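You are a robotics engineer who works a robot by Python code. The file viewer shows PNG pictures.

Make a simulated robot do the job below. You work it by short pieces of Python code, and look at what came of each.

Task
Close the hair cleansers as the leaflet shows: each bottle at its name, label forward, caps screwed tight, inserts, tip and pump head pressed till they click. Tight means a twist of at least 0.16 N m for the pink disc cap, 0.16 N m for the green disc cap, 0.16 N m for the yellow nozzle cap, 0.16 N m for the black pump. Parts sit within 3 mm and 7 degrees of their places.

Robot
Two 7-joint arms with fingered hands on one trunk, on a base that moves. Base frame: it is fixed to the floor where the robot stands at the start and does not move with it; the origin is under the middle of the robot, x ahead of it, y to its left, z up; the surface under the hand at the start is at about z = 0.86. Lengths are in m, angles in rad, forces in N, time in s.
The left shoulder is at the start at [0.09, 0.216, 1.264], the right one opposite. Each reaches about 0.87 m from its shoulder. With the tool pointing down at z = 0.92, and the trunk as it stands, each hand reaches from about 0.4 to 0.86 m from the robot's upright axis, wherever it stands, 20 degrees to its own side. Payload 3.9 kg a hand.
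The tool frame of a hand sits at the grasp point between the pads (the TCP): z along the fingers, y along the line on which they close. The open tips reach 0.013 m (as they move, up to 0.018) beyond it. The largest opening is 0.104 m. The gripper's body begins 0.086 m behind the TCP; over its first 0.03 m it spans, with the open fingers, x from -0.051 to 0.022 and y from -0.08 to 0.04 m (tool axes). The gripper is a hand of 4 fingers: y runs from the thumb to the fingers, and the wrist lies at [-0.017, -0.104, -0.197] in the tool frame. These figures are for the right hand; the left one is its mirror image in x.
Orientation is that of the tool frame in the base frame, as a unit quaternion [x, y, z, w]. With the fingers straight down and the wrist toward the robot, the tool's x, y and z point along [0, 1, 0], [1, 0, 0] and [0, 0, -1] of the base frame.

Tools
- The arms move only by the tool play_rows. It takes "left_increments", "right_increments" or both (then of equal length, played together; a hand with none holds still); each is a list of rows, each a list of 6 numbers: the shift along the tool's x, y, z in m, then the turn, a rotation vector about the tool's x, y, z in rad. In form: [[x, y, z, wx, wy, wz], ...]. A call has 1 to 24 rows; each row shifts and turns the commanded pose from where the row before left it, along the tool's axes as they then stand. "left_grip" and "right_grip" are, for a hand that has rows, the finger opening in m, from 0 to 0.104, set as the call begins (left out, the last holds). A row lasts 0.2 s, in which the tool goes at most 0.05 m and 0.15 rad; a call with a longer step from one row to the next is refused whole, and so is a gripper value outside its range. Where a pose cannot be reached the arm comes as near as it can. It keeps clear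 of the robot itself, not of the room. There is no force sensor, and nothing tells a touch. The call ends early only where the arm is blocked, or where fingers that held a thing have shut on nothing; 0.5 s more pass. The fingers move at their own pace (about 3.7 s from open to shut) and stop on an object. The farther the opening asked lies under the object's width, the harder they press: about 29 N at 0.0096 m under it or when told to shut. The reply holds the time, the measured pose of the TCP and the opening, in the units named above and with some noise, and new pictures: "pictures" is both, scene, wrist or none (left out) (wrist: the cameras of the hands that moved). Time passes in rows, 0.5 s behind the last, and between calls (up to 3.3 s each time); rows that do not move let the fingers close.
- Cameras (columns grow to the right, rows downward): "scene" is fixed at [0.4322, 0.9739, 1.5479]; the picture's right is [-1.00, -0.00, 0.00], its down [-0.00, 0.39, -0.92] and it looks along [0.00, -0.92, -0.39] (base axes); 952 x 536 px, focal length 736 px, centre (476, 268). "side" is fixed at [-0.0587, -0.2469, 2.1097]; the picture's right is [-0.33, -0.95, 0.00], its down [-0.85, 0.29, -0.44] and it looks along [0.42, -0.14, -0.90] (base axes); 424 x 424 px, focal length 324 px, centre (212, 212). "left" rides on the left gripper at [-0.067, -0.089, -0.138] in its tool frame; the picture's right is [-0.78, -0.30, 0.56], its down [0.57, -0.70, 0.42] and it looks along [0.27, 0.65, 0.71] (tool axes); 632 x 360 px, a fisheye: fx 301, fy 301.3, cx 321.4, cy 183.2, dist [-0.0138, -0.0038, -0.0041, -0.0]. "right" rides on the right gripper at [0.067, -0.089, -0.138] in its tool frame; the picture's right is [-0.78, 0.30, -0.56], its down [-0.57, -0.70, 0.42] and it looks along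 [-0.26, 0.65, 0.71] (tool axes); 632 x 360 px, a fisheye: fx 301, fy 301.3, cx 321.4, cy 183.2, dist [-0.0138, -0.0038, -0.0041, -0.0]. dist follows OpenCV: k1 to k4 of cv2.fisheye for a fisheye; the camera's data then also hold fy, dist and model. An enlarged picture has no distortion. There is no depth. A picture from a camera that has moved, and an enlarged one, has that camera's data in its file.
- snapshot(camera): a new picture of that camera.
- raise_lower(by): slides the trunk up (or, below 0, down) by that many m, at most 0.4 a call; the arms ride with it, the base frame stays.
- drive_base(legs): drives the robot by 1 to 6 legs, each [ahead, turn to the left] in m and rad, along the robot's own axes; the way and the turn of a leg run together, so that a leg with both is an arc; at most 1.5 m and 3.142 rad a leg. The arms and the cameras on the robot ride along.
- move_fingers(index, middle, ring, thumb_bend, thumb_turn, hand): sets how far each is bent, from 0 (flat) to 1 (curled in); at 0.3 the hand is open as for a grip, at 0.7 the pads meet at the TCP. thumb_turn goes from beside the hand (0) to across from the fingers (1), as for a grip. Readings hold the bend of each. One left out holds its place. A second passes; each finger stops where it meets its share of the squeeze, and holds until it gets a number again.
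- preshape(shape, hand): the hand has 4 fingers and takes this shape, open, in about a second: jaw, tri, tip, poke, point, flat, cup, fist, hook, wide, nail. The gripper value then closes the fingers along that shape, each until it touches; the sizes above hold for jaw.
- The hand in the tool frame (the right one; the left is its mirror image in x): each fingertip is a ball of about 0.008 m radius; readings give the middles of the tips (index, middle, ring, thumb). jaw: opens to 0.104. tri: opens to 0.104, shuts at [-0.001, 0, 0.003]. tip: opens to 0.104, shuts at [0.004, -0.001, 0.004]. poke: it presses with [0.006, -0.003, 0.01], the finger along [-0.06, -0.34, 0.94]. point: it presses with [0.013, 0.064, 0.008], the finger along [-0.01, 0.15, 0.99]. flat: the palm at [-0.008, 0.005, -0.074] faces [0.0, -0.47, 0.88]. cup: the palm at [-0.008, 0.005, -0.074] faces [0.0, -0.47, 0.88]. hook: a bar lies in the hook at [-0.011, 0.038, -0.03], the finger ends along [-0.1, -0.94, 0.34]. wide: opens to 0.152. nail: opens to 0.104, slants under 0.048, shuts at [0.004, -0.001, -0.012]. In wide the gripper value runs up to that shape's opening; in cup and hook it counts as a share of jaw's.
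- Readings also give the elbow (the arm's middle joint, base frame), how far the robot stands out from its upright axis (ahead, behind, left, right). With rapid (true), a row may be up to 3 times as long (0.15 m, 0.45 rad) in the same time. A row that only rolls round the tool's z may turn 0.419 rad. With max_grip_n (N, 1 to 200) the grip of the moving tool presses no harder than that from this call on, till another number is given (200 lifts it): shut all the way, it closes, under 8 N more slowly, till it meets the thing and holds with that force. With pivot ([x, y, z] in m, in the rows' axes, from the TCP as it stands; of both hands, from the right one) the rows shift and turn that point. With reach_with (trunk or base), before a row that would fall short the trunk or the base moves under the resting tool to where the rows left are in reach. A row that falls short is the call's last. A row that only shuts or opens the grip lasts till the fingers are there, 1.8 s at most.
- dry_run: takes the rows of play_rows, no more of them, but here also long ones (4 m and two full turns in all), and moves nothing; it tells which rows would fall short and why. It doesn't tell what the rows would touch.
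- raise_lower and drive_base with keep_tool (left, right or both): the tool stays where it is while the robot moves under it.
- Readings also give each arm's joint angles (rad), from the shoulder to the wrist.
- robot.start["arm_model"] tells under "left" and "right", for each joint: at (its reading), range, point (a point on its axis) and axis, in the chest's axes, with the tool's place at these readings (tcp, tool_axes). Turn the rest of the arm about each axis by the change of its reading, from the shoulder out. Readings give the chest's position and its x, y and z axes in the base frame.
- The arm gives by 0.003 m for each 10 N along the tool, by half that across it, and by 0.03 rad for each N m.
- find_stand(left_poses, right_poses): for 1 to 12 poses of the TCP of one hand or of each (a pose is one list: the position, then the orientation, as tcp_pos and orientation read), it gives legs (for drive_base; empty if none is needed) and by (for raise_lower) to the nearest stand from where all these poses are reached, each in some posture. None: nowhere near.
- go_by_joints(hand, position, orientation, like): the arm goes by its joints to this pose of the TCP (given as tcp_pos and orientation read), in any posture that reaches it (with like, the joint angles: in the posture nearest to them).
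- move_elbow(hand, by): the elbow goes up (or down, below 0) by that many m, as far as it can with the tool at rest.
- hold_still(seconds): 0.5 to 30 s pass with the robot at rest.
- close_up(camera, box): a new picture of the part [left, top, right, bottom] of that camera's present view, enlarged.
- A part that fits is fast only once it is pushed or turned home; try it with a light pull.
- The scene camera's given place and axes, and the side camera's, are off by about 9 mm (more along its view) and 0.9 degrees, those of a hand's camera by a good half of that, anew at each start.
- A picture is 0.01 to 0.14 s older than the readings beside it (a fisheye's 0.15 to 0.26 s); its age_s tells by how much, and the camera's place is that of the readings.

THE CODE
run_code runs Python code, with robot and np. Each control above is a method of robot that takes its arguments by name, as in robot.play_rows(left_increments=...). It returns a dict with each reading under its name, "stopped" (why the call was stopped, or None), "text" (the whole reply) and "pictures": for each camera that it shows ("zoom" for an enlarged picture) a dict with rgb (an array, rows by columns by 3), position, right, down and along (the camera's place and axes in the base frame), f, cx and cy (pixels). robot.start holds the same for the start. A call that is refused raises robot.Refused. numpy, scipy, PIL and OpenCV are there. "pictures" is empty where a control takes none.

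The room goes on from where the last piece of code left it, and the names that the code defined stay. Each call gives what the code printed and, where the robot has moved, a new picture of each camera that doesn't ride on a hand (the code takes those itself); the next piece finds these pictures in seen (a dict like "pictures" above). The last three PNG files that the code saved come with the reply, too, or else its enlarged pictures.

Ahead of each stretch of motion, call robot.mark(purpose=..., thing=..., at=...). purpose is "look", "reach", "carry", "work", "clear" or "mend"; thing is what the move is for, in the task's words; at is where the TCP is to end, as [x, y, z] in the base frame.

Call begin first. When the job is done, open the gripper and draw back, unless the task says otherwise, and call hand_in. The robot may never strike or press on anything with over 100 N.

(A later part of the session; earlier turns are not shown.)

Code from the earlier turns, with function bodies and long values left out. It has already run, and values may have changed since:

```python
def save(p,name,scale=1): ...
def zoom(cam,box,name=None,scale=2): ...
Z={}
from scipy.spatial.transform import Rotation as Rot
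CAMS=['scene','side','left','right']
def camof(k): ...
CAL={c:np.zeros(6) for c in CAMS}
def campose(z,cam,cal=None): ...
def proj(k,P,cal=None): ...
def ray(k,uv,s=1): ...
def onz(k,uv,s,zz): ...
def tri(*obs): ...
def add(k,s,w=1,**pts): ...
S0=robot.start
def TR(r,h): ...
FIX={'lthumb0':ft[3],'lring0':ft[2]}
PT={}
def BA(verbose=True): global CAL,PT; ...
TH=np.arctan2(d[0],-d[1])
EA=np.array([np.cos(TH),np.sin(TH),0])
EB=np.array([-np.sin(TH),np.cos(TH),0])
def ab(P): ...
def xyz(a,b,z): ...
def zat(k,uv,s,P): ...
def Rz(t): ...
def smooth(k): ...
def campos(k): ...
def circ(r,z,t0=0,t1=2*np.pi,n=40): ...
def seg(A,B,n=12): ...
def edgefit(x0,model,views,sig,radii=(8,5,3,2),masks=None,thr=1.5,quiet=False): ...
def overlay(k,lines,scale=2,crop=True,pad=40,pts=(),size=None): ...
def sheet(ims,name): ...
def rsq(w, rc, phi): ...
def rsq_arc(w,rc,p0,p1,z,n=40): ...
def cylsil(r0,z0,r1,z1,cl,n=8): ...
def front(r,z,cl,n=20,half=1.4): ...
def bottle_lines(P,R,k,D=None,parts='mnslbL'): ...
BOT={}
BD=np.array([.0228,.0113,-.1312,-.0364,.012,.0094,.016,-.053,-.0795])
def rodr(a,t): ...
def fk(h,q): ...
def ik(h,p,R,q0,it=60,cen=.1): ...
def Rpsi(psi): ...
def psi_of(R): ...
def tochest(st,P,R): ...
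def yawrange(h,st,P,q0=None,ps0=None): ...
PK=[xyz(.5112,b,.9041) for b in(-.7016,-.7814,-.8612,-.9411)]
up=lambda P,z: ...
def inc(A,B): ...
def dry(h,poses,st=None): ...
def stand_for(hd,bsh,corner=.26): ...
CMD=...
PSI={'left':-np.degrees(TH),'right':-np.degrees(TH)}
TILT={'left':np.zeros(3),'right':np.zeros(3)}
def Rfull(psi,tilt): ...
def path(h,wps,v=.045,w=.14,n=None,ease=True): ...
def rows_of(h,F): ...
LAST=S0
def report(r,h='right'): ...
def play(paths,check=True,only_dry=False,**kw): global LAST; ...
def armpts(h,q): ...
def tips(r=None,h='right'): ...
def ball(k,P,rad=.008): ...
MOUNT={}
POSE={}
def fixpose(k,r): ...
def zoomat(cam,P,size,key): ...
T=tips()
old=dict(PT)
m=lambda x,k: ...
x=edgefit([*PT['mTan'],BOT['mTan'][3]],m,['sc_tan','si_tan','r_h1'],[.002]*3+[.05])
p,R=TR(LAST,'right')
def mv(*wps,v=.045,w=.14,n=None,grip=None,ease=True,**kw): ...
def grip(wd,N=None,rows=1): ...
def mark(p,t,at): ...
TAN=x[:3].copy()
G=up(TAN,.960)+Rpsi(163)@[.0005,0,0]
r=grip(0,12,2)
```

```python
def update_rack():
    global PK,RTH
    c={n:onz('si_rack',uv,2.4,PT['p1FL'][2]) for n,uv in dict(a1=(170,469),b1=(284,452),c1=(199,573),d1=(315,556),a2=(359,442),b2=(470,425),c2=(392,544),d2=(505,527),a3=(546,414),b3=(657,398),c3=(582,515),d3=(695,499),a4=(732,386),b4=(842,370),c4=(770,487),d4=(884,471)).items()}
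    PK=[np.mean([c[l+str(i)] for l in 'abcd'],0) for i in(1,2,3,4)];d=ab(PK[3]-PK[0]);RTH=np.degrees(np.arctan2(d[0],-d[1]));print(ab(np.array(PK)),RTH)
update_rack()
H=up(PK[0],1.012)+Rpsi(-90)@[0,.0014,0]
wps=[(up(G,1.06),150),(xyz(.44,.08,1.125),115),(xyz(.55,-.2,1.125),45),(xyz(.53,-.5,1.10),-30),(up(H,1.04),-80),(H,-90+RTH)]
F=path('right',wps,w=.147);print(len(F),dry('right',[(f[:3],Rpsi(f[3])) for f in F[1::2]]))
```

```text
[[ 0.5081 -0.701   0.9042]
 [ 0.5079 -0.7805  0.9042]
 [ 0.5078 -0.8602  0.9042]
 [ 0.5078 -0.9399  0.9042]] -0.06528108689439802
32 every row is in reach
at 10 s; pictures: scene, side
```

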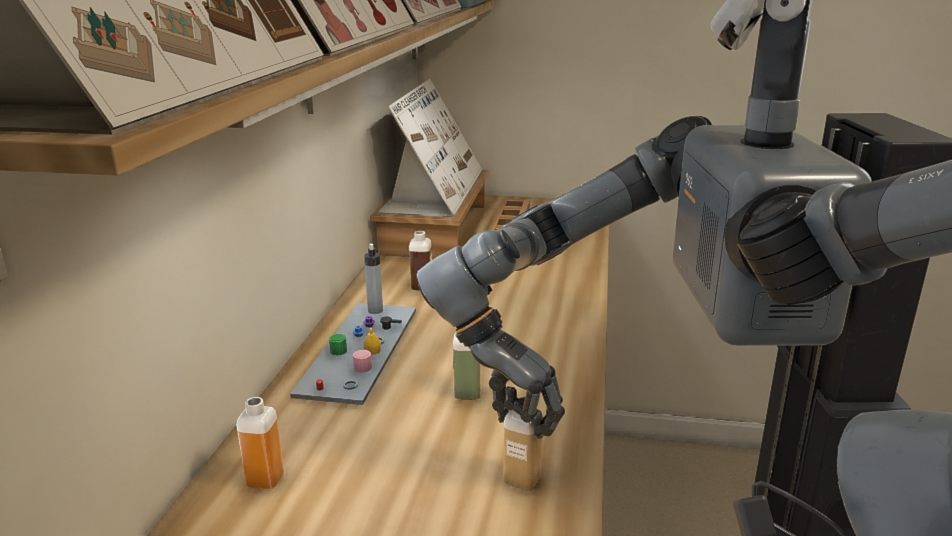

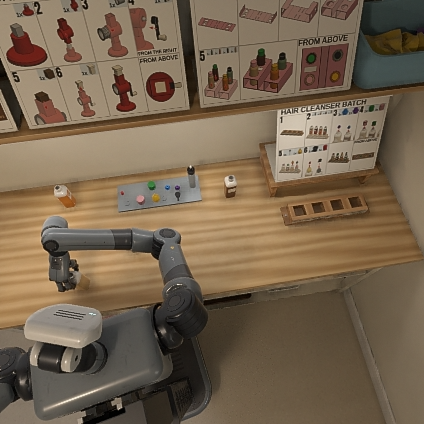

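```python
mark('carry','Milk & Honey bottle',up(H,.971))
play({'right':F[:16]})
zoomat('right',PT['ytip'],200,'r_m1');zoomat('right',PT['mBr'],120,'r_m1b');zoomat('scene',PK[1],160,'sc_rack2')
play({'right':F[16:]})
C=up(PK[0],.95)
zoomat('scene',C,180,'sc_h3');zoomat('side',C,70,'si_h3');zoomat('right',C,200,'r_h3')
p,R=TR(LAST,'right');Pb=p+R@[-.0005,-.0014,-.0323];Rb=Rz(np.pi+TH)
def pocket_lines(P,hw=.0236):
    c=[P+s*hw*EA+t*hw*EB for s,t in((1,1),(1,-1),(-1,-1),(-1,1))];return [seg(c[i],c[(i+1)%4],16)[1:-1] for i in range(4)]
sheet([overlay(k,bottle_lines(Pb,Rb,k,parts='slb')+pocket_lines(PK[0])+pocket_lines(PK[1]),size=900,pad=50) for k in('sc_h3','si_h3')],'a.png')
overlay('r_h3',bottle_lines(Pb,Rb,'r_h3',parts='slb')+pocket_lines(PK[0])+pocket_lines(PK[1]),crop=False).save('b.png')
save(Z['r_m1'],'c.png',2)
```

```text
t=13.8 stop=None right ab=[ 0.5526 -0.2222  1.124 ] psi=39.1 err_mm(ab)=[-0.6  0.1 -0.8] rot_err=[-0.0045  0.0003  0.0052] grip=0.0392 elbow=[ 0.2178 -0.4571  1.1413] chest=[0.0006, 0.0002, 1.2406]
   q=[0.201, 1.164, 0.195, 2.21, 1.368, -1.475, 0.134]
t=17.4 stop=None right ab=[ 0.506  -0.7013  1.0117] psi=-90.0 err_mm(ab)=[-2.1  1.1 -0.3] rot_err=[ 0.0022  0.0018 -0.0015] grip=0.0389 elbow=[ 0.1797 -0.465   1.1272] chest=[-0.0006, 0.0004, 1.2418]
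   q=[-0.017, 1.131, 0.328, 1.354, 0.435, -1.607, 1.325]
at 17 s; pictures: scene, side, a.png, b.png, c.png
```

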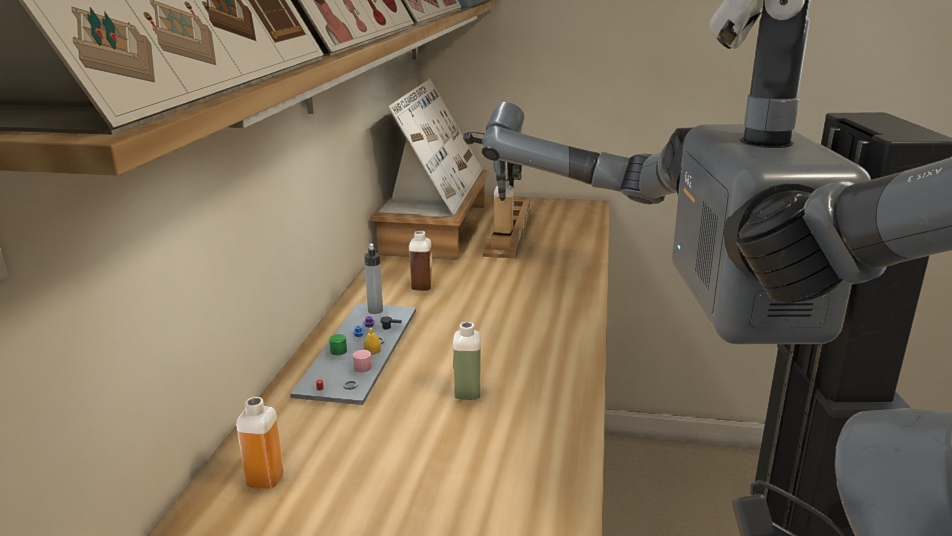

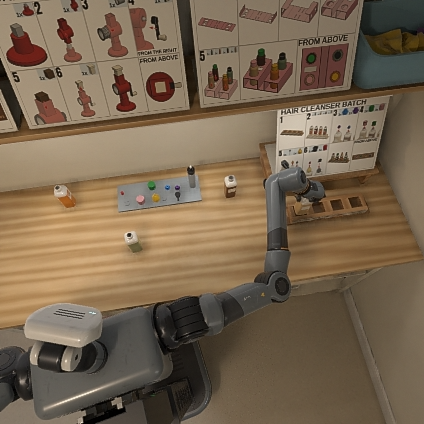

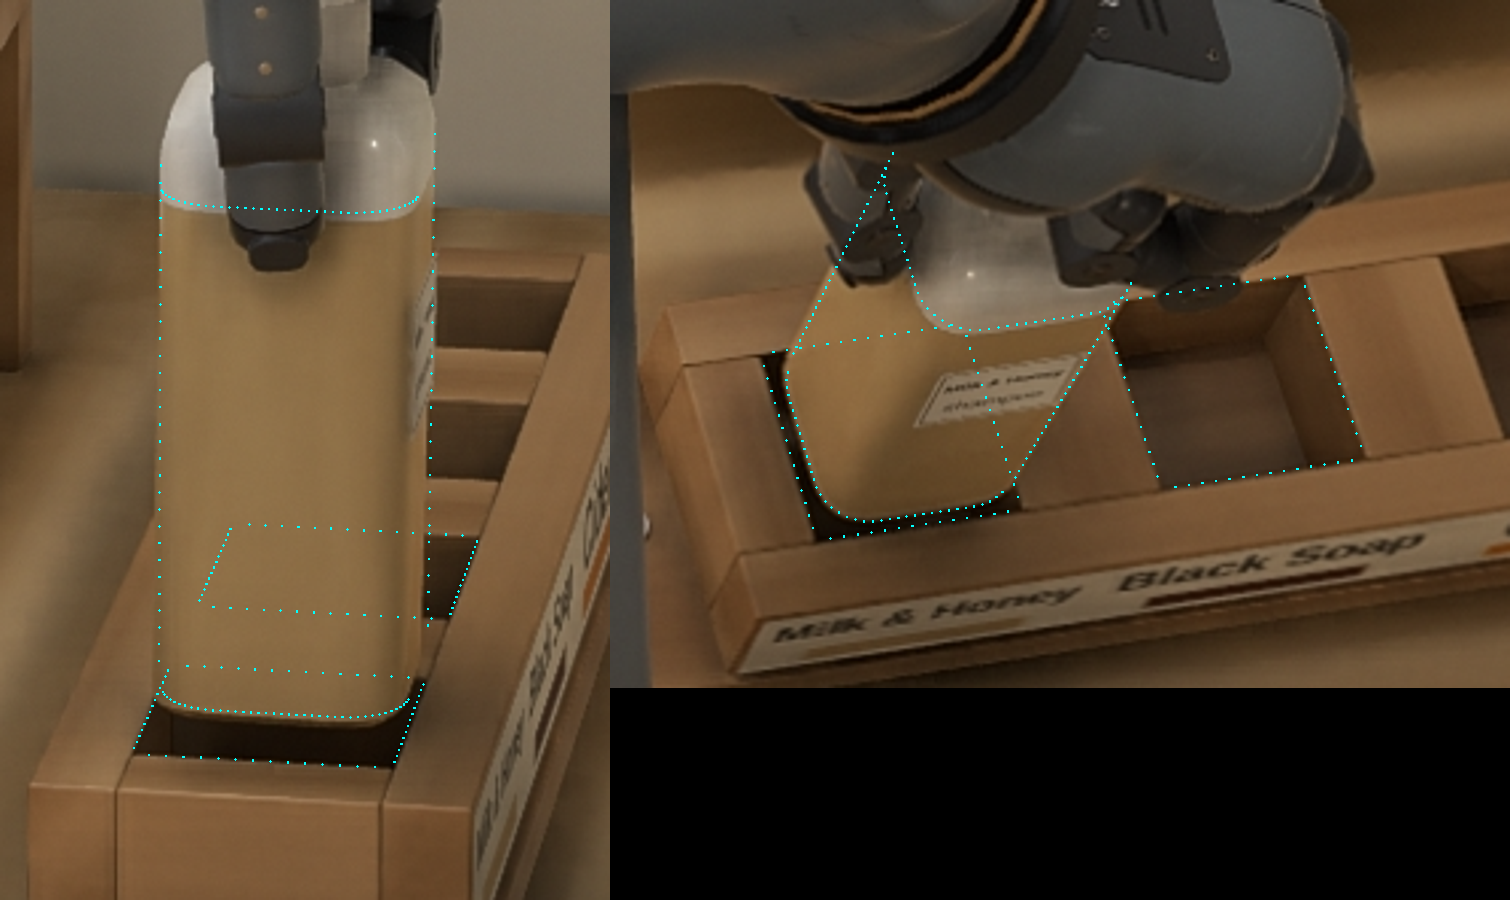

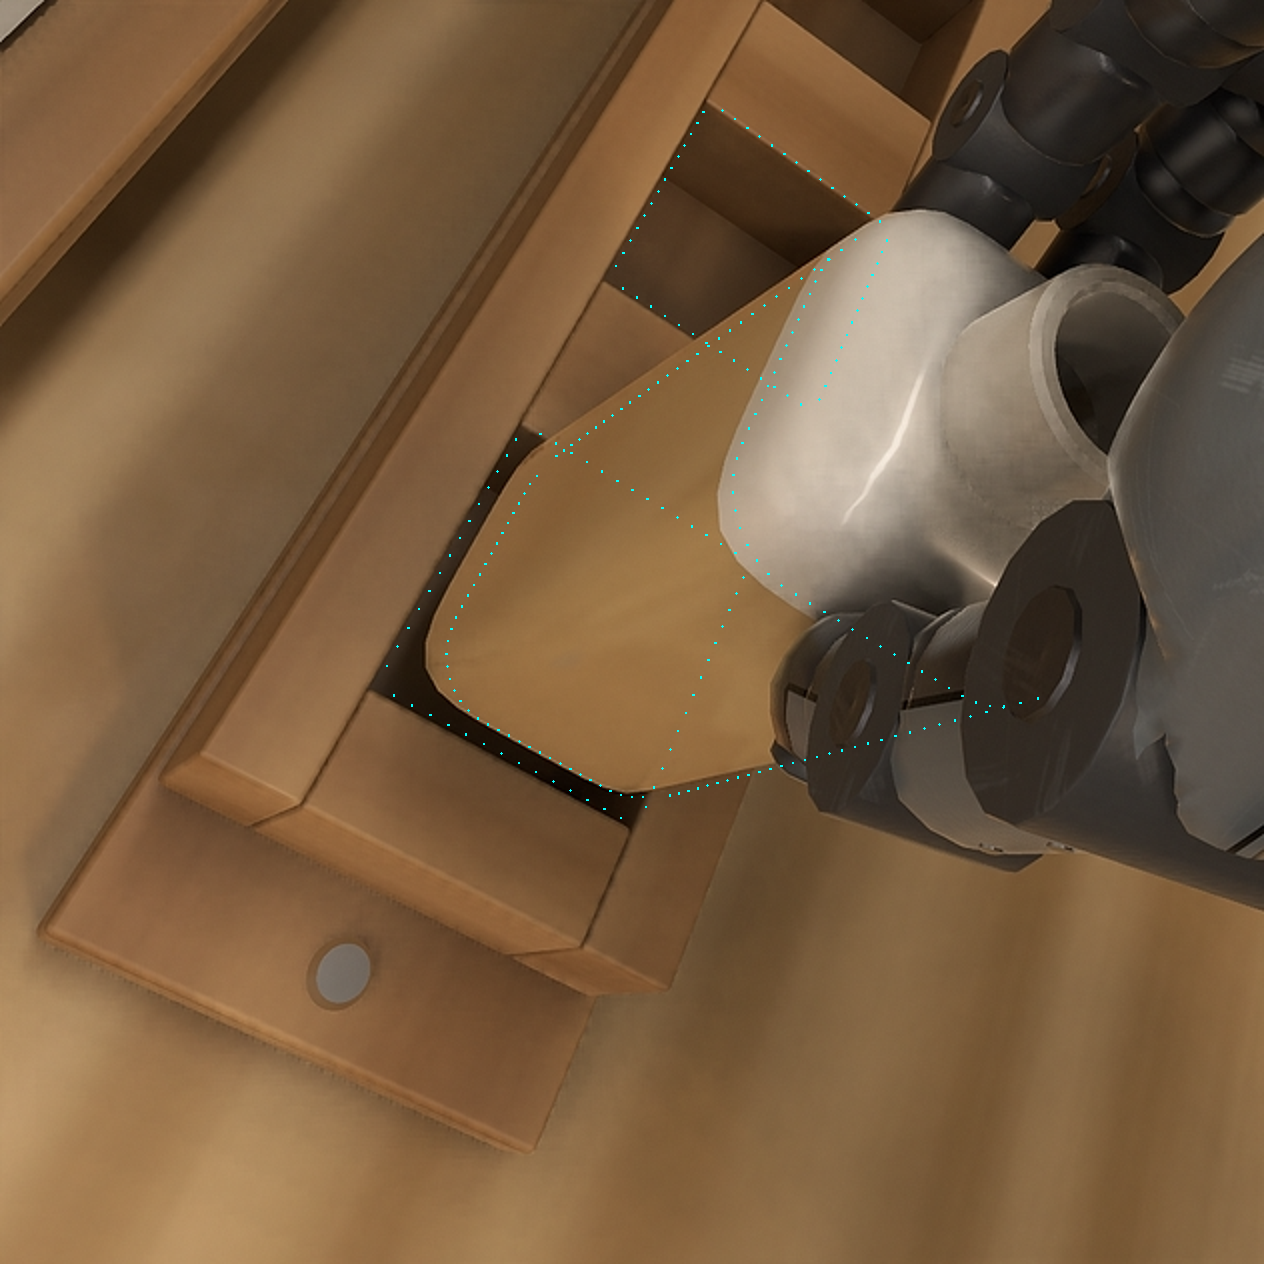

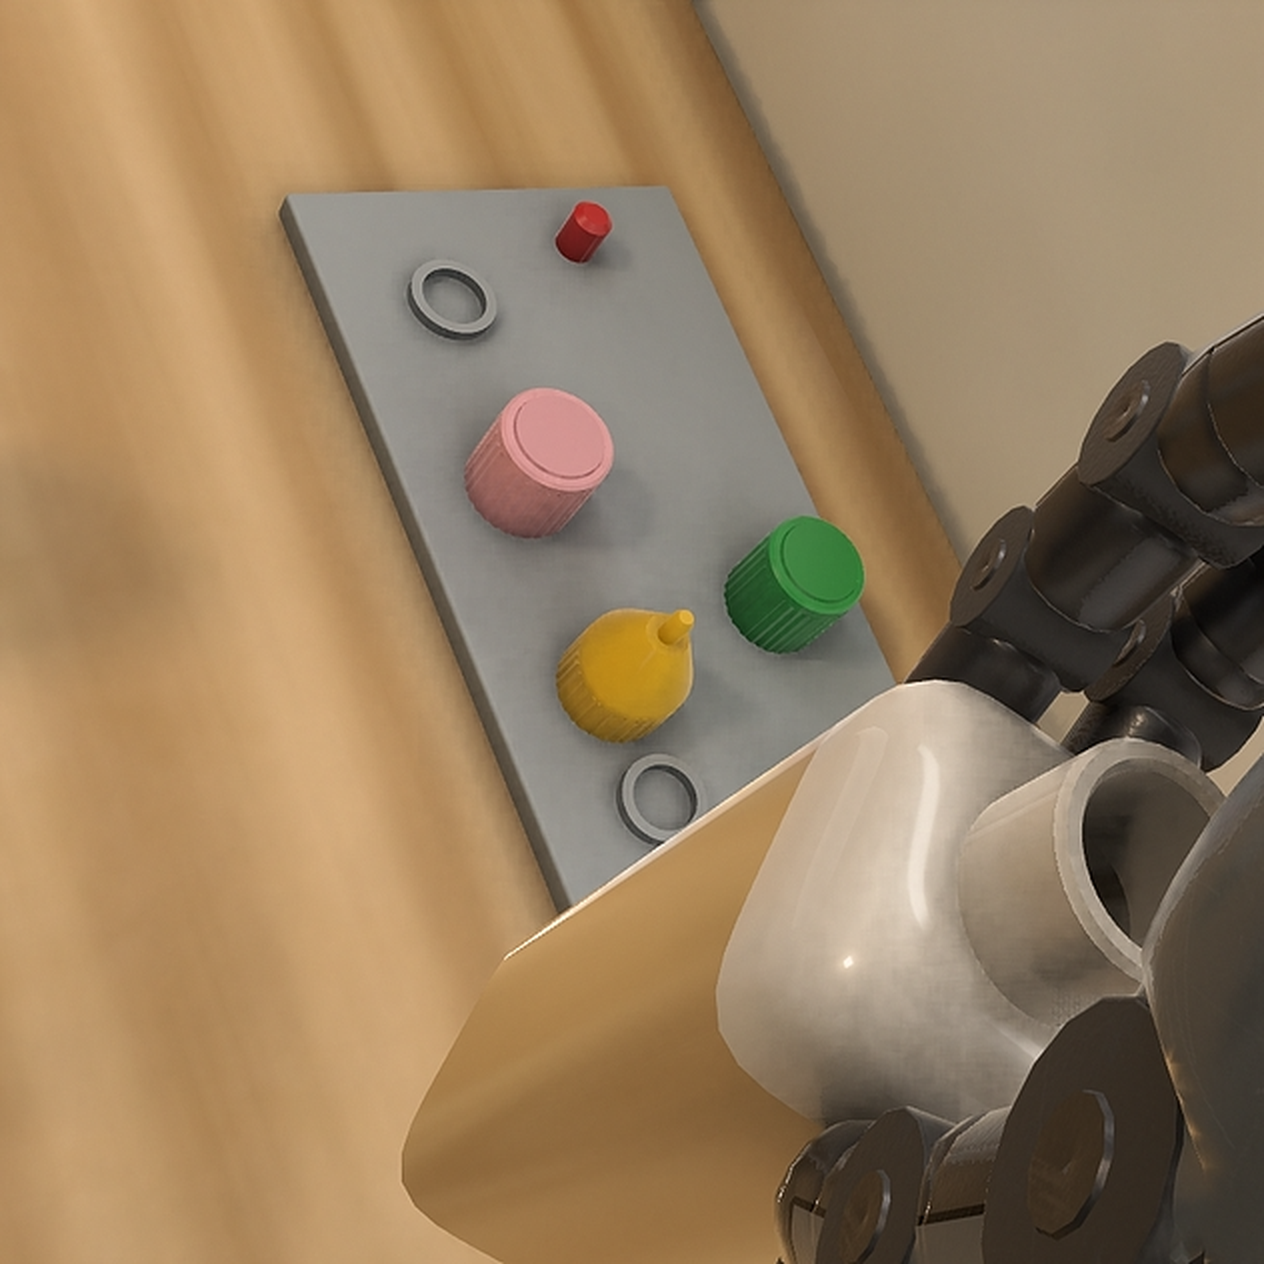

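```python
add('r_h3',2,w=.4,screw=(343,973),kBL=(203,754),kFL=(669,988),p1BL=(371,689),p1FL=(631,827),p1BR=(521,425),p2BL=(605,280),p2BR=(707,101),bBL=(45,930),bFL=(533,1152))
add('r_m1',2,w=.4,tFL=(286,195),tBL=(667,185),red=(593,216),ring1=(453,297),pink=(559,436),green=(819,563),ytip=(685,617),ring2=(663,797))
old=dict(PT);BA(False)
for c in CAMS: print(c,CAL[c])
for n in('mGr','mOr','mBr','p1FL','blue'): print(n,PT[n],(PT[n]-old[n])*1000)
update_rack()
def fit_bottle(P0,R0,views,masks=None,radii=(8,5,3,2)):
    m=lambda x,k:bottle_lines(x[:3],Rot.from_rotvec(x[3:]).as_matrix()@R0,k,parts=views[k])
    x=edgefit([*P0,0,0,0],m,list(views),[.003]*3+[.03]*3,radii=radii,masks=masks)
    R=Rot.from_rotvec(x[3:]).as_matrix()@R0;B=x[:3]+R@[0,0,BD[2]]
    print('mouth',ab(x[:3]),'bottom',ab(B),'tilt(ab) deg',np.degrees(ab(R[:,2])[:2]),'yaw',np.degrees(np.arctan2(R[:,0]@EB,R[:,0]@EA))%360)
    return x[:3],R,B
vs={'sc_h3':'slb','si_h3':'slbL','r_h3':'slb'}
Pb,Rb,Bb=fit_bottle(Pb,Rb,vs,{'r_h3':lambda uv:(uv[:,0]<380)|(uv[:,1]<300)},radii=(12,8,5,3,2))
print('off',ab(Bb-PK[0])*1000,'in tool',R.T@(Pb-p))
sheet([overlay(k,bottle_lines(Pb,Rb,k,parts=vs[k])+pocket_lines(PK[0]),size=640,pad=30) for k in vs],'a.png')
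```

```text
res si_rack bFL [ 1.9745 -0.699 ]
res sc_lh lthumb0 [ 1.7976 -0.4444]
res sc_lh lring0 [-4.464  -0.8971]
res si_lh lthumb0 [-1.7297 -1.6045]
res r_h1 f1_0 [-2.564   1.6123]
res r_h1 f1_1 [-3.7044  0.6199]
res r_h1 f1_3 [1.3511 1.8579]
res r_h3 bFL [0.4582 2.143 ]
res r_m1 tFL [-0.2624  1.8665]
res r_m1 tBL [0.1033 1.9564]
res r_m1 red [0.9455 0.9997]
res r_m1 pink [0.5074 1.4516]
res r_m1 ytip [-0.0588  2.7911]
res r_m1 ring2 [-0.0871  2.4394]
scene [-0.0102 -0.0037 -0.0179 -0.0007 -0.0028  0.0058]
side [ 0.0023 -0.0002  0.0018 -0.0064 -0.0055 -0.0005]
left [-0.0021  0.0033 -0.0007  0.0016 -0.0115  0.0024]
right [-0.0007 -0.0014  0.0004 -0.0011  0.007   0.0026]
mGr [ 0.4635 -0.0985  0.9921] [ 0.0902  0.2716 -0.0393]
mOr [0.7541 0.1266 0.9922] [ 0.0185  0.4639 -0.0421]
mBr [ 0.5737 -0.5417  0.992 ] [ 0.4137 -0.1537 -0.1589]
p1FL [ 0.3633 -0.7496  0.904 ] [ 0.5921 -0.108  -0.231 ]
blue [ 0.6799 -0.2908  0.8889] [ 0.3326  0.2361 -0.2133]
[[ 0.5087 -0.7011  0.904 ]
 [ 0.5086 -0.7806  0.904 ]
 [ 0.5085 -0.8603  0.904 ]
 [ 0.5086 -0.94    0.904 ]] -0.024690668076292863
  fit n 346 med px 0.42
mouth [ 0.5057 -0.701   1.0421] bottom [ 0.5075 -0.7002  0.9109] tilt(ab) deg [-0.7832 -0.3501] yaw 180.00650880314342
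off [-1.2525  0.9009  6.9224] in tool [-0.0003 -0.0004 -0.0304]
at 17 s; pictures: a.png
```

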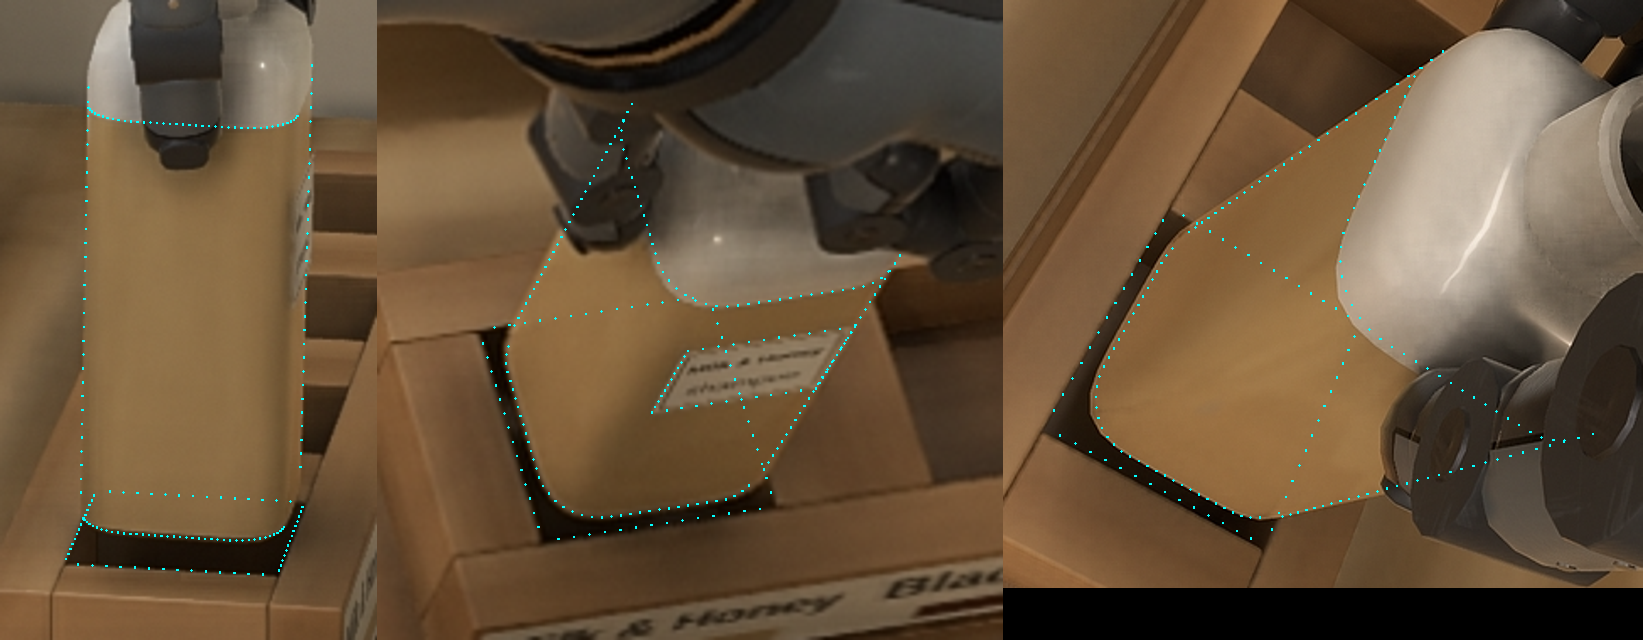

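```python
print('floor',zat('r_h3',(665,178),2,PT['p2BR']))
def corrected(Pf,axis,Pt,dyaw=0):
    "new command so that the held feature Pf goes to Pt with its axis upright"
    ax=np.cross(axis,[0,0,1.]);dR=Rot.from_rotvec(ax).as_matrix();p,R=CMD['right']
    dR=Rz(np.radians(dyaw))@dR;Rn=dR@R;ps=PSI['right']+dyaw
    return Pt+dR@(p-Pf),ps,Rot.from_matrix(Rpsi(ps).T@Rn).as_rotvec()
c,ps,tl=corrected(Bb,Rb[:,2],PK[0])
dz=lambda z:np.array([0,0,z])
mv((c+dz(.004),ps,tl),(c+dz(.002),ps,tl),(c+dz(-.008),ps,tl),v=.003,ease=False)
```

```text
floor [ 0.3828 -0.8804  0.875 ]
t=19.3 stop=None right ab=[ 0.5105 -0.7022  0.9964] psi=-90.0 err_mm(ab)=[-0.2  0.5 -0.7] rot_err=[-0.0009  0.0022 -0.0015] grip=0.0387 elbow=[ 0.1829 -0.4613  1.1227] chest=[-0.0005, 0.0006, 1.2418]
   q=[-0.002, 1.119, 0.288, 1.326, 0.414, -1.587, 1.337]
at 19 s; pictures: scene, side
```

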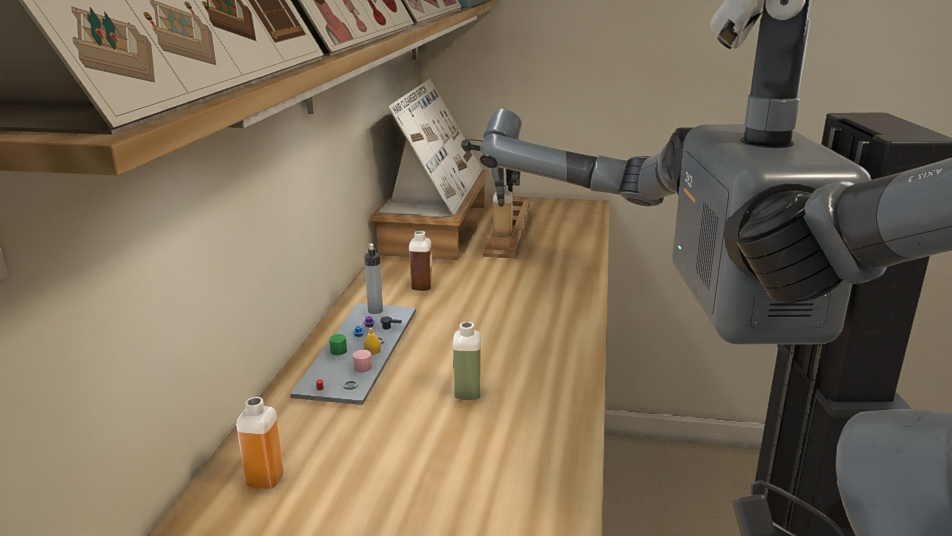

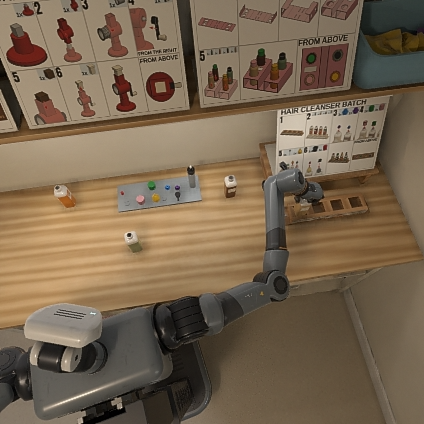

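```python
mv((c+dz(-.0315),ps,tl),v=.008)
zoomat('scene',C,180,'sc_h3');zoomat('side',C,70,'si_h3');zoomat('right',C,200,'r_h4')
vs={'sc_h3':'sl','si_h3':'slL','r_h4':'sl'}
Pb,Rb,Bb=fit_bottle(up(PK[0],1.005),Rz(np.pi+TH),vs,{'r_h4':lambda uv:(uv[:,0]<330)|(uv[:,1]<300)})
p,R=TR(LAST,'right');print('off',ab(Bb-PK[0])*1000,'in tool',R.T@(Pb-p))
sheet([overlay(k,bottle_lines(Pb,Rb,k,parts=vs[k])+pocket_lines(PK[0]),size=500,pad=30) for k in vs],'a.png')
```

```text
t=20.5 stop=None right ab=[ 0.5095 -0.7026  0.9747] psi=-90.2 err_mm(ab)=[-1.2  0.1  1.1] rot_err=[-0.001   0.0002  0.0025] grip=0.039 elbow=[ 0.18   -0.4595  1.1162] chest=[-0.0005, 0.0005, 1.2418]
   q=[-0.003, 1.091, 0.265, 1.304, 0.394, -1.545, 1.353]
  fit n 215 med px 0.25
mouth [ 0.5093 -0.7014  1.0042] bottom [ 0.5088 -0.7022  0.873 ] tilt(ab) deg [0.2274 0.3488] yaw 179.9346623124729
off [  0.1047  -1.1514 -31.0284] in tool [-0.0006 -0.001  -0.0295]
at 20 s; pictures: scene, side, a.png
```

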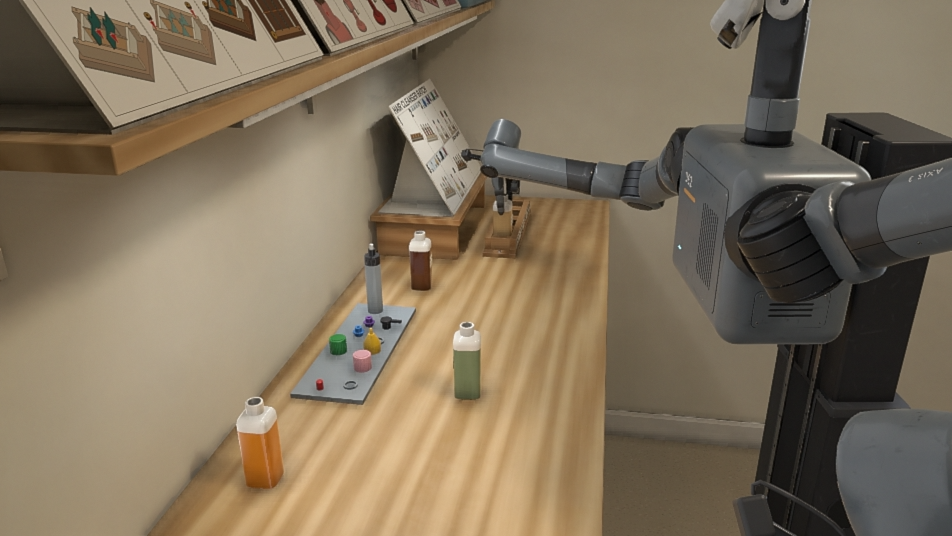

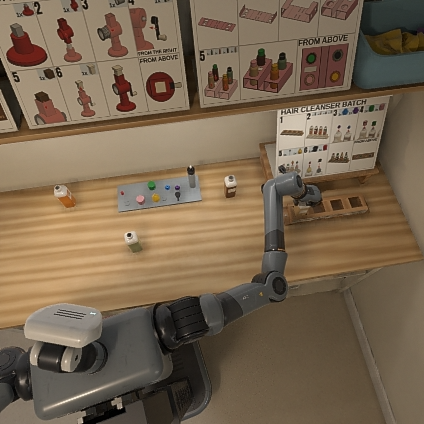

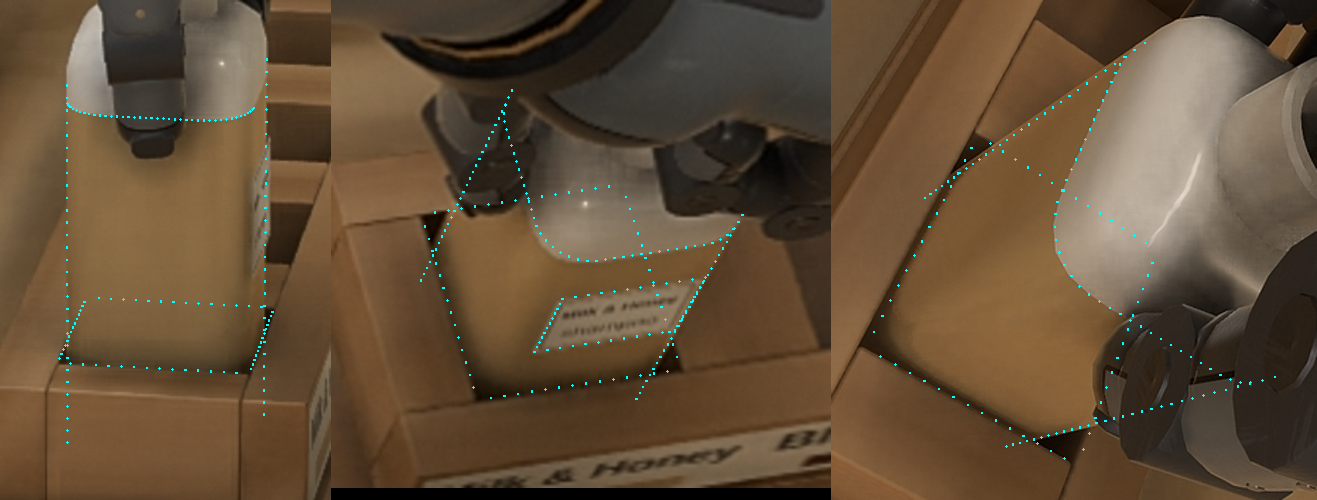

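```python
E=np.array([.24,-.66,1.09]);mark('clear','Milk & Honey bottle',E)
grip(.072)
p=CMD['right'][0]
mv((up(p,1.04),-90,[0,0,0]),(up(p,1.065)+[-.02,.02,0],-88,[0,0,0]),(E,-78.5,[0,0,0]),v=.04)
print(LAST['stands out'])
zoomat('scene',C,180,'sc_p1');zoomat('side',C,70,'si_p1')
vs={'sc_p1':'mnsl','si_p1':'mnslL'}
Pb,Rb,Bb=fit_bottle(up(PK[0],1.004),Rz(np.pi+TH),vs)
sheet([overlay(k,bottle_lines(Pb,Rb,k,parts=vs[k]),size=500,pad=30) for k in vs],'a.png')
```

```text
t=22.5 stop=None right ab=[ 0.5095 -0.7027  0.9744] psi=-90.1 err_mm(ab)=[-1.2 -0.   0.8] rot_err=[-0.0029  0.0024  0.0005] grip=0.074 elbow=[ 0.1788 -0.4604  1.1175] chest=[-0.0007, 0.0009, 1.2418]
   q=[-0.002, 1.091, 0.264, 1.3, 0.394, -1.541, 1.353]
   tips [[0.0117, 0.0429, 0.0045], [-0.0106, 0.0439, 0.0052], [-0.03, -0.0073, -0.0541], [0.0003, -0.0449, 0.0024]]
t=24.6 stop=None right ab=[ 0.3488 -0.6086  1.0905] psi=-78.6 err_mm(ab)=[0.2 1.1 0.5] rot_err=[-0.002   0.002   0.0021] grip=0.074 elbow=[ 0.0356 -0.4415  1.0771] chest=[0.0001, 0.0003, 1.2412]
   q=[-0.497, 0.805, 0.909, 2.194, 0.473, -1.922, 1.082]
[0.32, 0.235, 0.82, 0.733]
  fit n 301 med px 0.35
mouth [ 0.509  -0.7004  1.0043] bottom [ 0.5091 -0.7023  0.8732] tilt(ab) deg [-0.0414  0.8089] yaw 179.43553768101802
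at 25 s; pictures: scene, side, a.png
```

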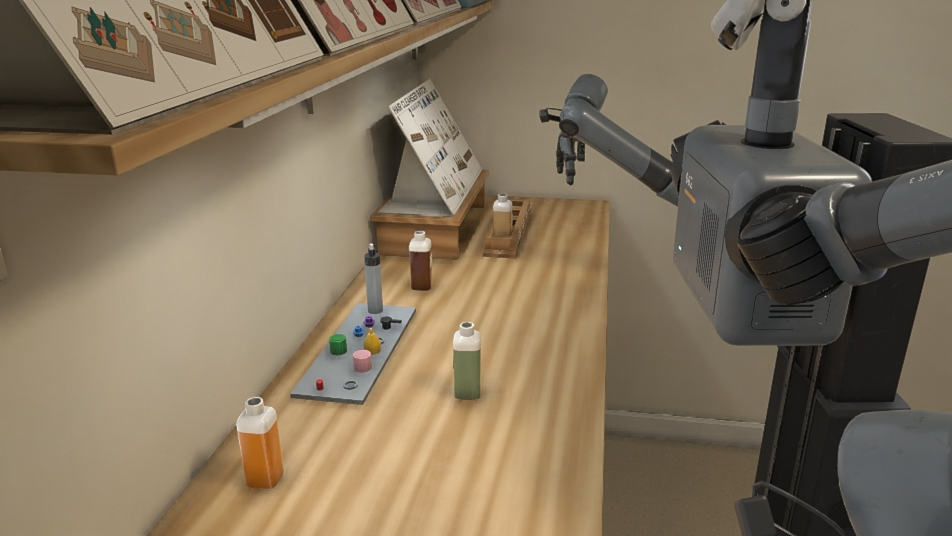

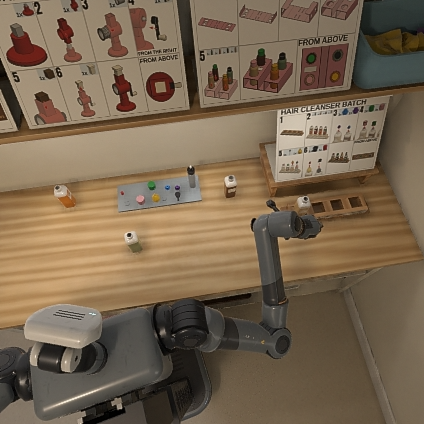

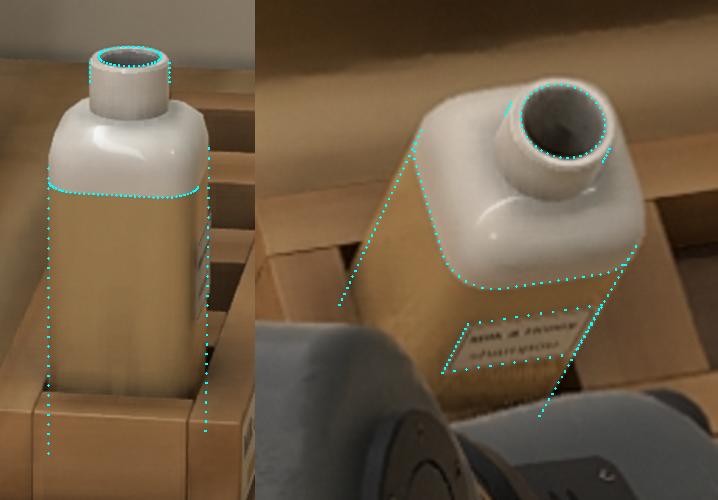

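```python
def resync(r,R_exact=False):
    global LAST
    LAST=r
    for h in('left','right'):
        p,R=TR(r,h);ps=psi_of(R);ps+=360*round((PSI[h]-ps)/360)
        CMD[h]=(p,R);PSI[h]=ps;TILT[h]=Rot.from_matrix(Rpsi(ps).T@R).as_rotvec()
    report(r);ca=np.array(r['chest axes'][0]);print('   base',ab(np.array(r['chest position'])),np.degrees(np.arctan2(ca@EB,ca@EA)),r['robot x, y, heading'])
mark('reach','Cider bottle',up(PT['mOr'],.96))
r=robot.move_elbow(hand='right',by=.07);report(r)
r=robot.drive_base(legs=[[-.035,0],[0,float(np.radians(80.2))]]);resync(r)
```

```text
t=25.5 stop=None right ab=[ 0.3493 -0.6083  1.0905] psi=-78.6 err_mm(ab)=[0.7 1.3 0.5] rot_err=[0.004  0.0021 0.0021] grip=0.074 elbow=[-0.0057 -0.4645  1.1421] chest=[-0.0003, 0.0004, 1.2403]
   q=[-0.778, 0.942, 0.956, 2.213, 0.688, -1.78, 1.285]
t=30.1 stop=None right ab=[0.6227 0.2385 1.0911] psi=1.9 err_mm(ab)=[0. 0. 0.] rot_err=[0. 0. 0.] grip=0.074 elbow=[ 0.4184 -0.0863  1.1438] chest=[-0.0349, -0.0005, 1.2416]
   q=[-0.775, 0.939, 0.955, 2.211, 0.684, -1.778, 1.283]
   base [-0.0343 -0.0064  1.2416] 90.41273838902782 [-0.0342, 0.0007, 1.41]
at 30 s; pictures: scene, side
```

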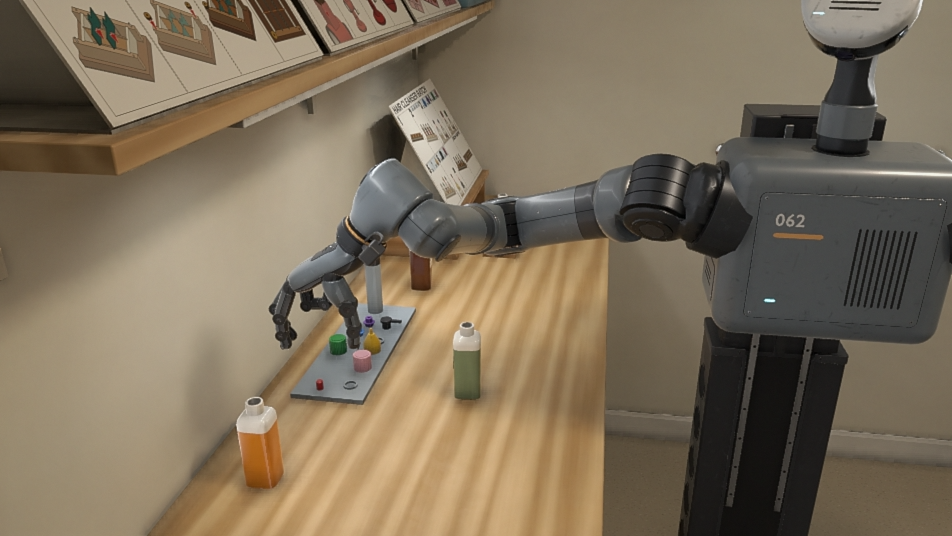

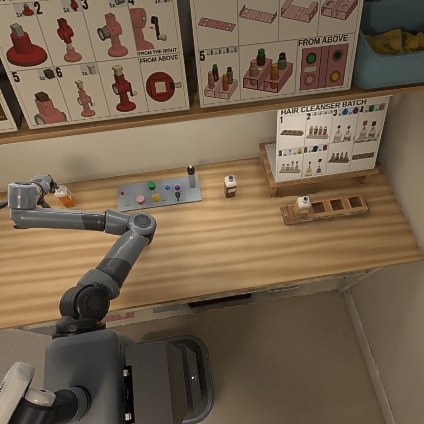

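```python
TILT['right']=np.zeros(3);PSI['right']=2.05;CMD['right']=(up(CMD['right'][0],1.0903),Rpsi(2.05))
def fit_standing(P0,yaw,views,masks=None,radii=(8,5,3,2)):
    m=lambda x,k:bottle_lines(x[:3],Rz(x[3]),k,parts=views[k])
    x=edgefit([*P0,np.radians(yaw)+TH],m,list(views),[.003,.003,.0001 if len(views)==1 else .003,.05],radii=radii,masks=masks)
    print(ab(x[:3]),np.degrees(x[3]-TH));return x[:3],np.degrees(x[3]-TH)
OR,yo=fit_standing(PT['mOr'],-88.2,{'sc_or':'mnslb','si_or':'mslbL'})
mv((up(OR,1.03)+Rpsi(yo+90)@[.0003,.0007,0],yo+90),v=.035)
zoomat('right',OR-dz(.03),170,'r_h5')
O2,y2=fit_standing(OR,yo,{'r_h5':'mnslb'},radii=(14,8,5,3,2))
overlay('r_h5',bottle_lines(OR,Rz(np.radians(yo)+TH),'r_h5',parts='mnslb'),size=600).save('a.png')
```

```text
fit n 369 med px 0.41
[0.7217 0.2531 0.9922] -88.39029775929126
t=31.6 stop=None right ab=[0.7227 0.2541 1.0311] psi=1.5 err_mm(ab)=[0.3 0.7 1.1] rot_err=[0.     0.     0.0019] grip=0.074 elbow=[ 0.4383 -0.0585  1.1479] chest=[-0.0349, -0.0006, 1.2416]
   q=[-0.689, 1.044, 0.787, 1.805, 0.642, -1.494, 1.199]
  fit n 168 med px 0.47
[0.7228 0.2551 0.9953] -85.51544512227177
at 32 s; pictures: scene, side, a.png
```

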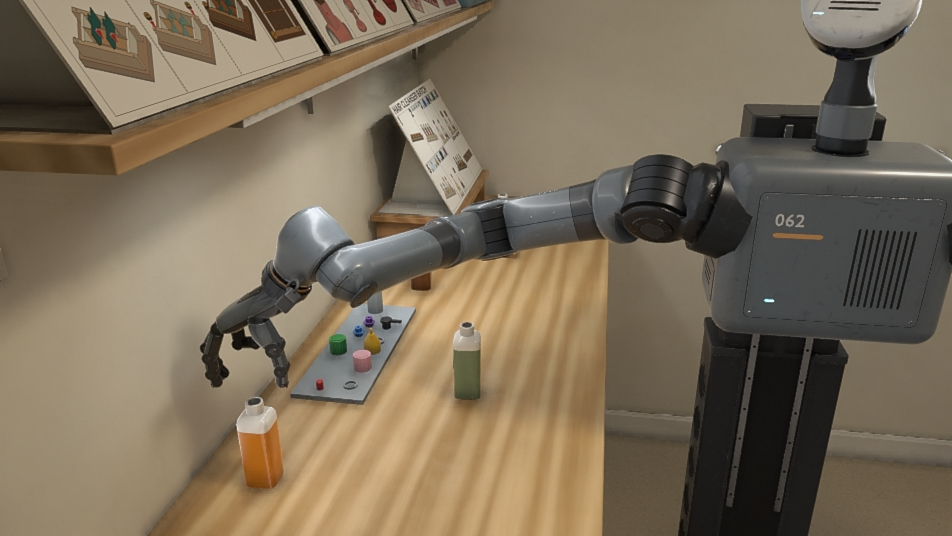

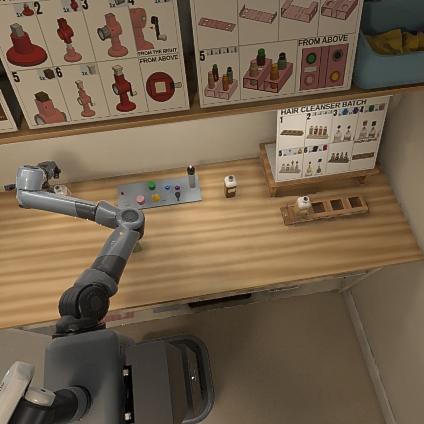

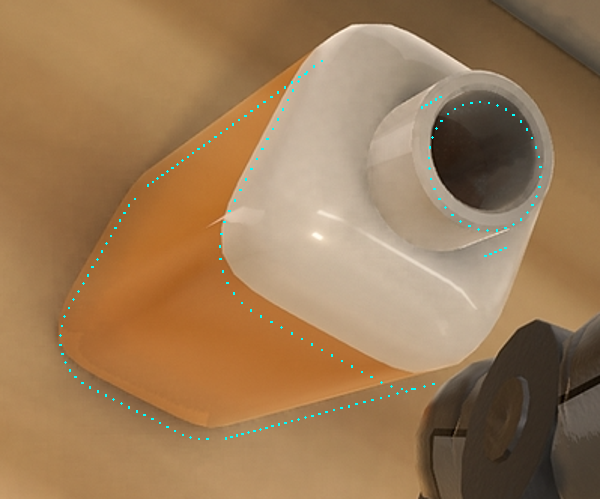

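```python
def fit_standing(P0,yaw,views,masks=None,radii=(8,5,3,2)):
    fz=len(views)==1
    m=lambda x,k:bottle_lines(up(x,P0[2]) if fz else x[:3],Rz(x[3]),k,parts=views[k])
    x=edgefit([*P0,np.radians(yaw)+TH],m,list(views),[.005,.005,.003,.05],radii=radii,masks=masks)
    print(ab(x[:3]),np.degrees(x[3]-TH));return x[:3],np.degrees(x[3]-TH)
O2,y2=fit_standing(OR,yo,{'r_h5':'mnslb'},radii=(16,10,6,3,2))
p=CMD['right'][0];zoomat('scene',p,170,'sc_h5');zoomat('side',p,70,'si_h5');T=tips()
sheet([overlay(k,[ball(k,t) for t in T],size=600,pad=40) for k in('sc_h5','si_h5')]+[overlay('r_h5',bottle_lines(O2,Rz(np.radians(y2)+TH),'r_h5',parts='mnslb'),size=600)],'a.png')
print(Z['r_h5']['dR'],ab(Z['r_h5']['raw'][0]-Z['r_h5']['position']))
```

```text
fit n 102 med px 0.34
[0.7242 0.2542 0.9922] -88.1138686825209
[-0.0007 -0.0013  0.0007] [-0.0009  0.0019 -0.0012]
at 32 s; pictures: a.png
```

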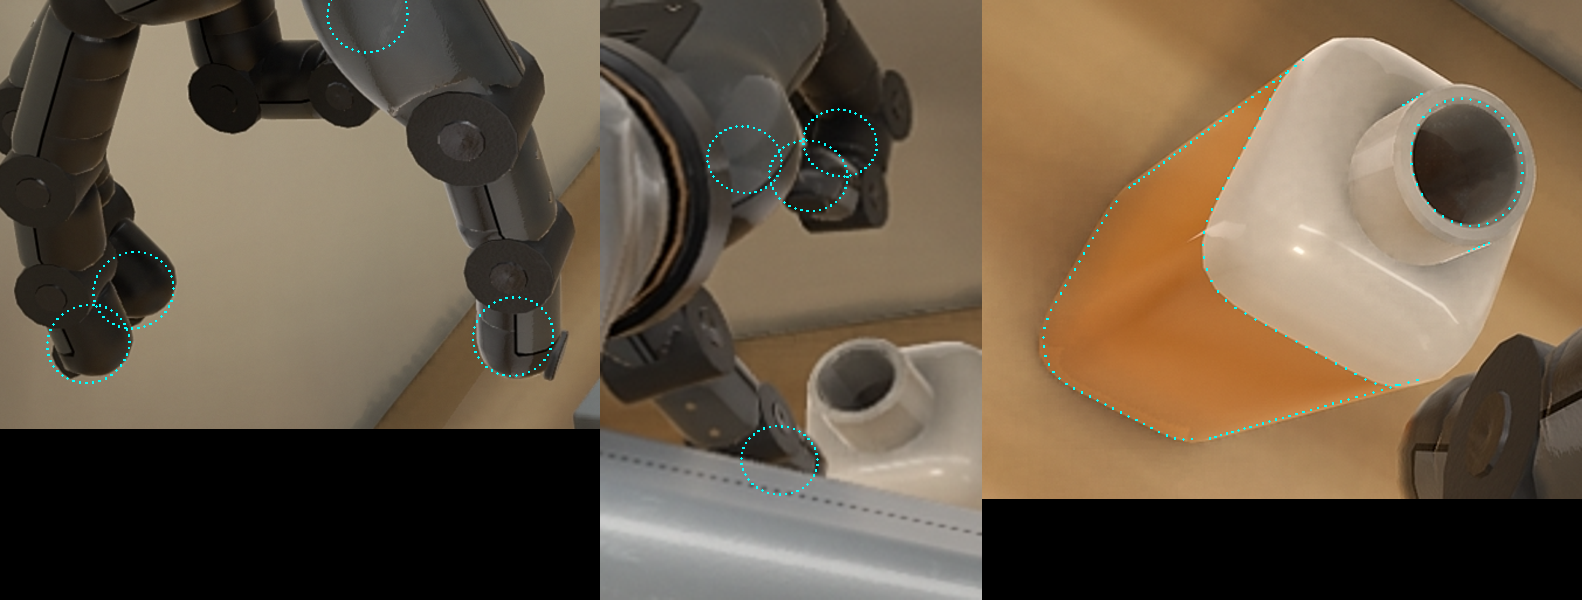

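```python
G=up(CMD['right'][0],.960)+xyz(.001,.001,0)
mv((G,1.8),v=.025)
grip(0,12,2)
zoomat('right',G-dz(.03),200,'r_h6');zoomat('scene',G-dz(.03),220,'sc_h6')
sheet([overlay(k,bottle_lines(OR,Rz(np.radians(yo)+TH),k,parts='slb'),size=500,pad=60) for k in('sc_h6','r_h6')],'a.png')
```

```text
t=32.8 stop=None right ab=[0.7233 0.2543 0.9613] psi=1.3 err_mm(ab)=[-0.1 -0.1  1.3] rot_err=[-0.0028  0.0002  0.008 ] grip=0.074 elbow=[ 0.4291 -0.058   1.1321] chest=[-0.0349, -0.0006, 1.2415]
   q=[-0.67, 0.988, 0.632, 1.751, 0.55, -1.356, 1.264]
t=35.3 stop=None right ab=[0.7235 0.2543 0.961 ] psi=1.3 err_mm(ab)=[ 0.1 -0.   1. ] rot_err=[-0.0028  0.0002  0.008 ] grip=0.0394 elbow=[ 0.4291 -0.058   1.1321] chest=[-0.0348, -0.0005, 1.2415]
   q=[-0.67, 0.986, 0.632, 1.751, 0.55, -1.354, 1.262]
   tips [[0.0091, 0.0257, 0.0044], [-0.0109, 0.0253, 0.0032], [-0.03, -0.0071, -0.06], [-0.0014, -0.0313, 0.0025]]
at 35 s; pictures: scene, side, a.png
```

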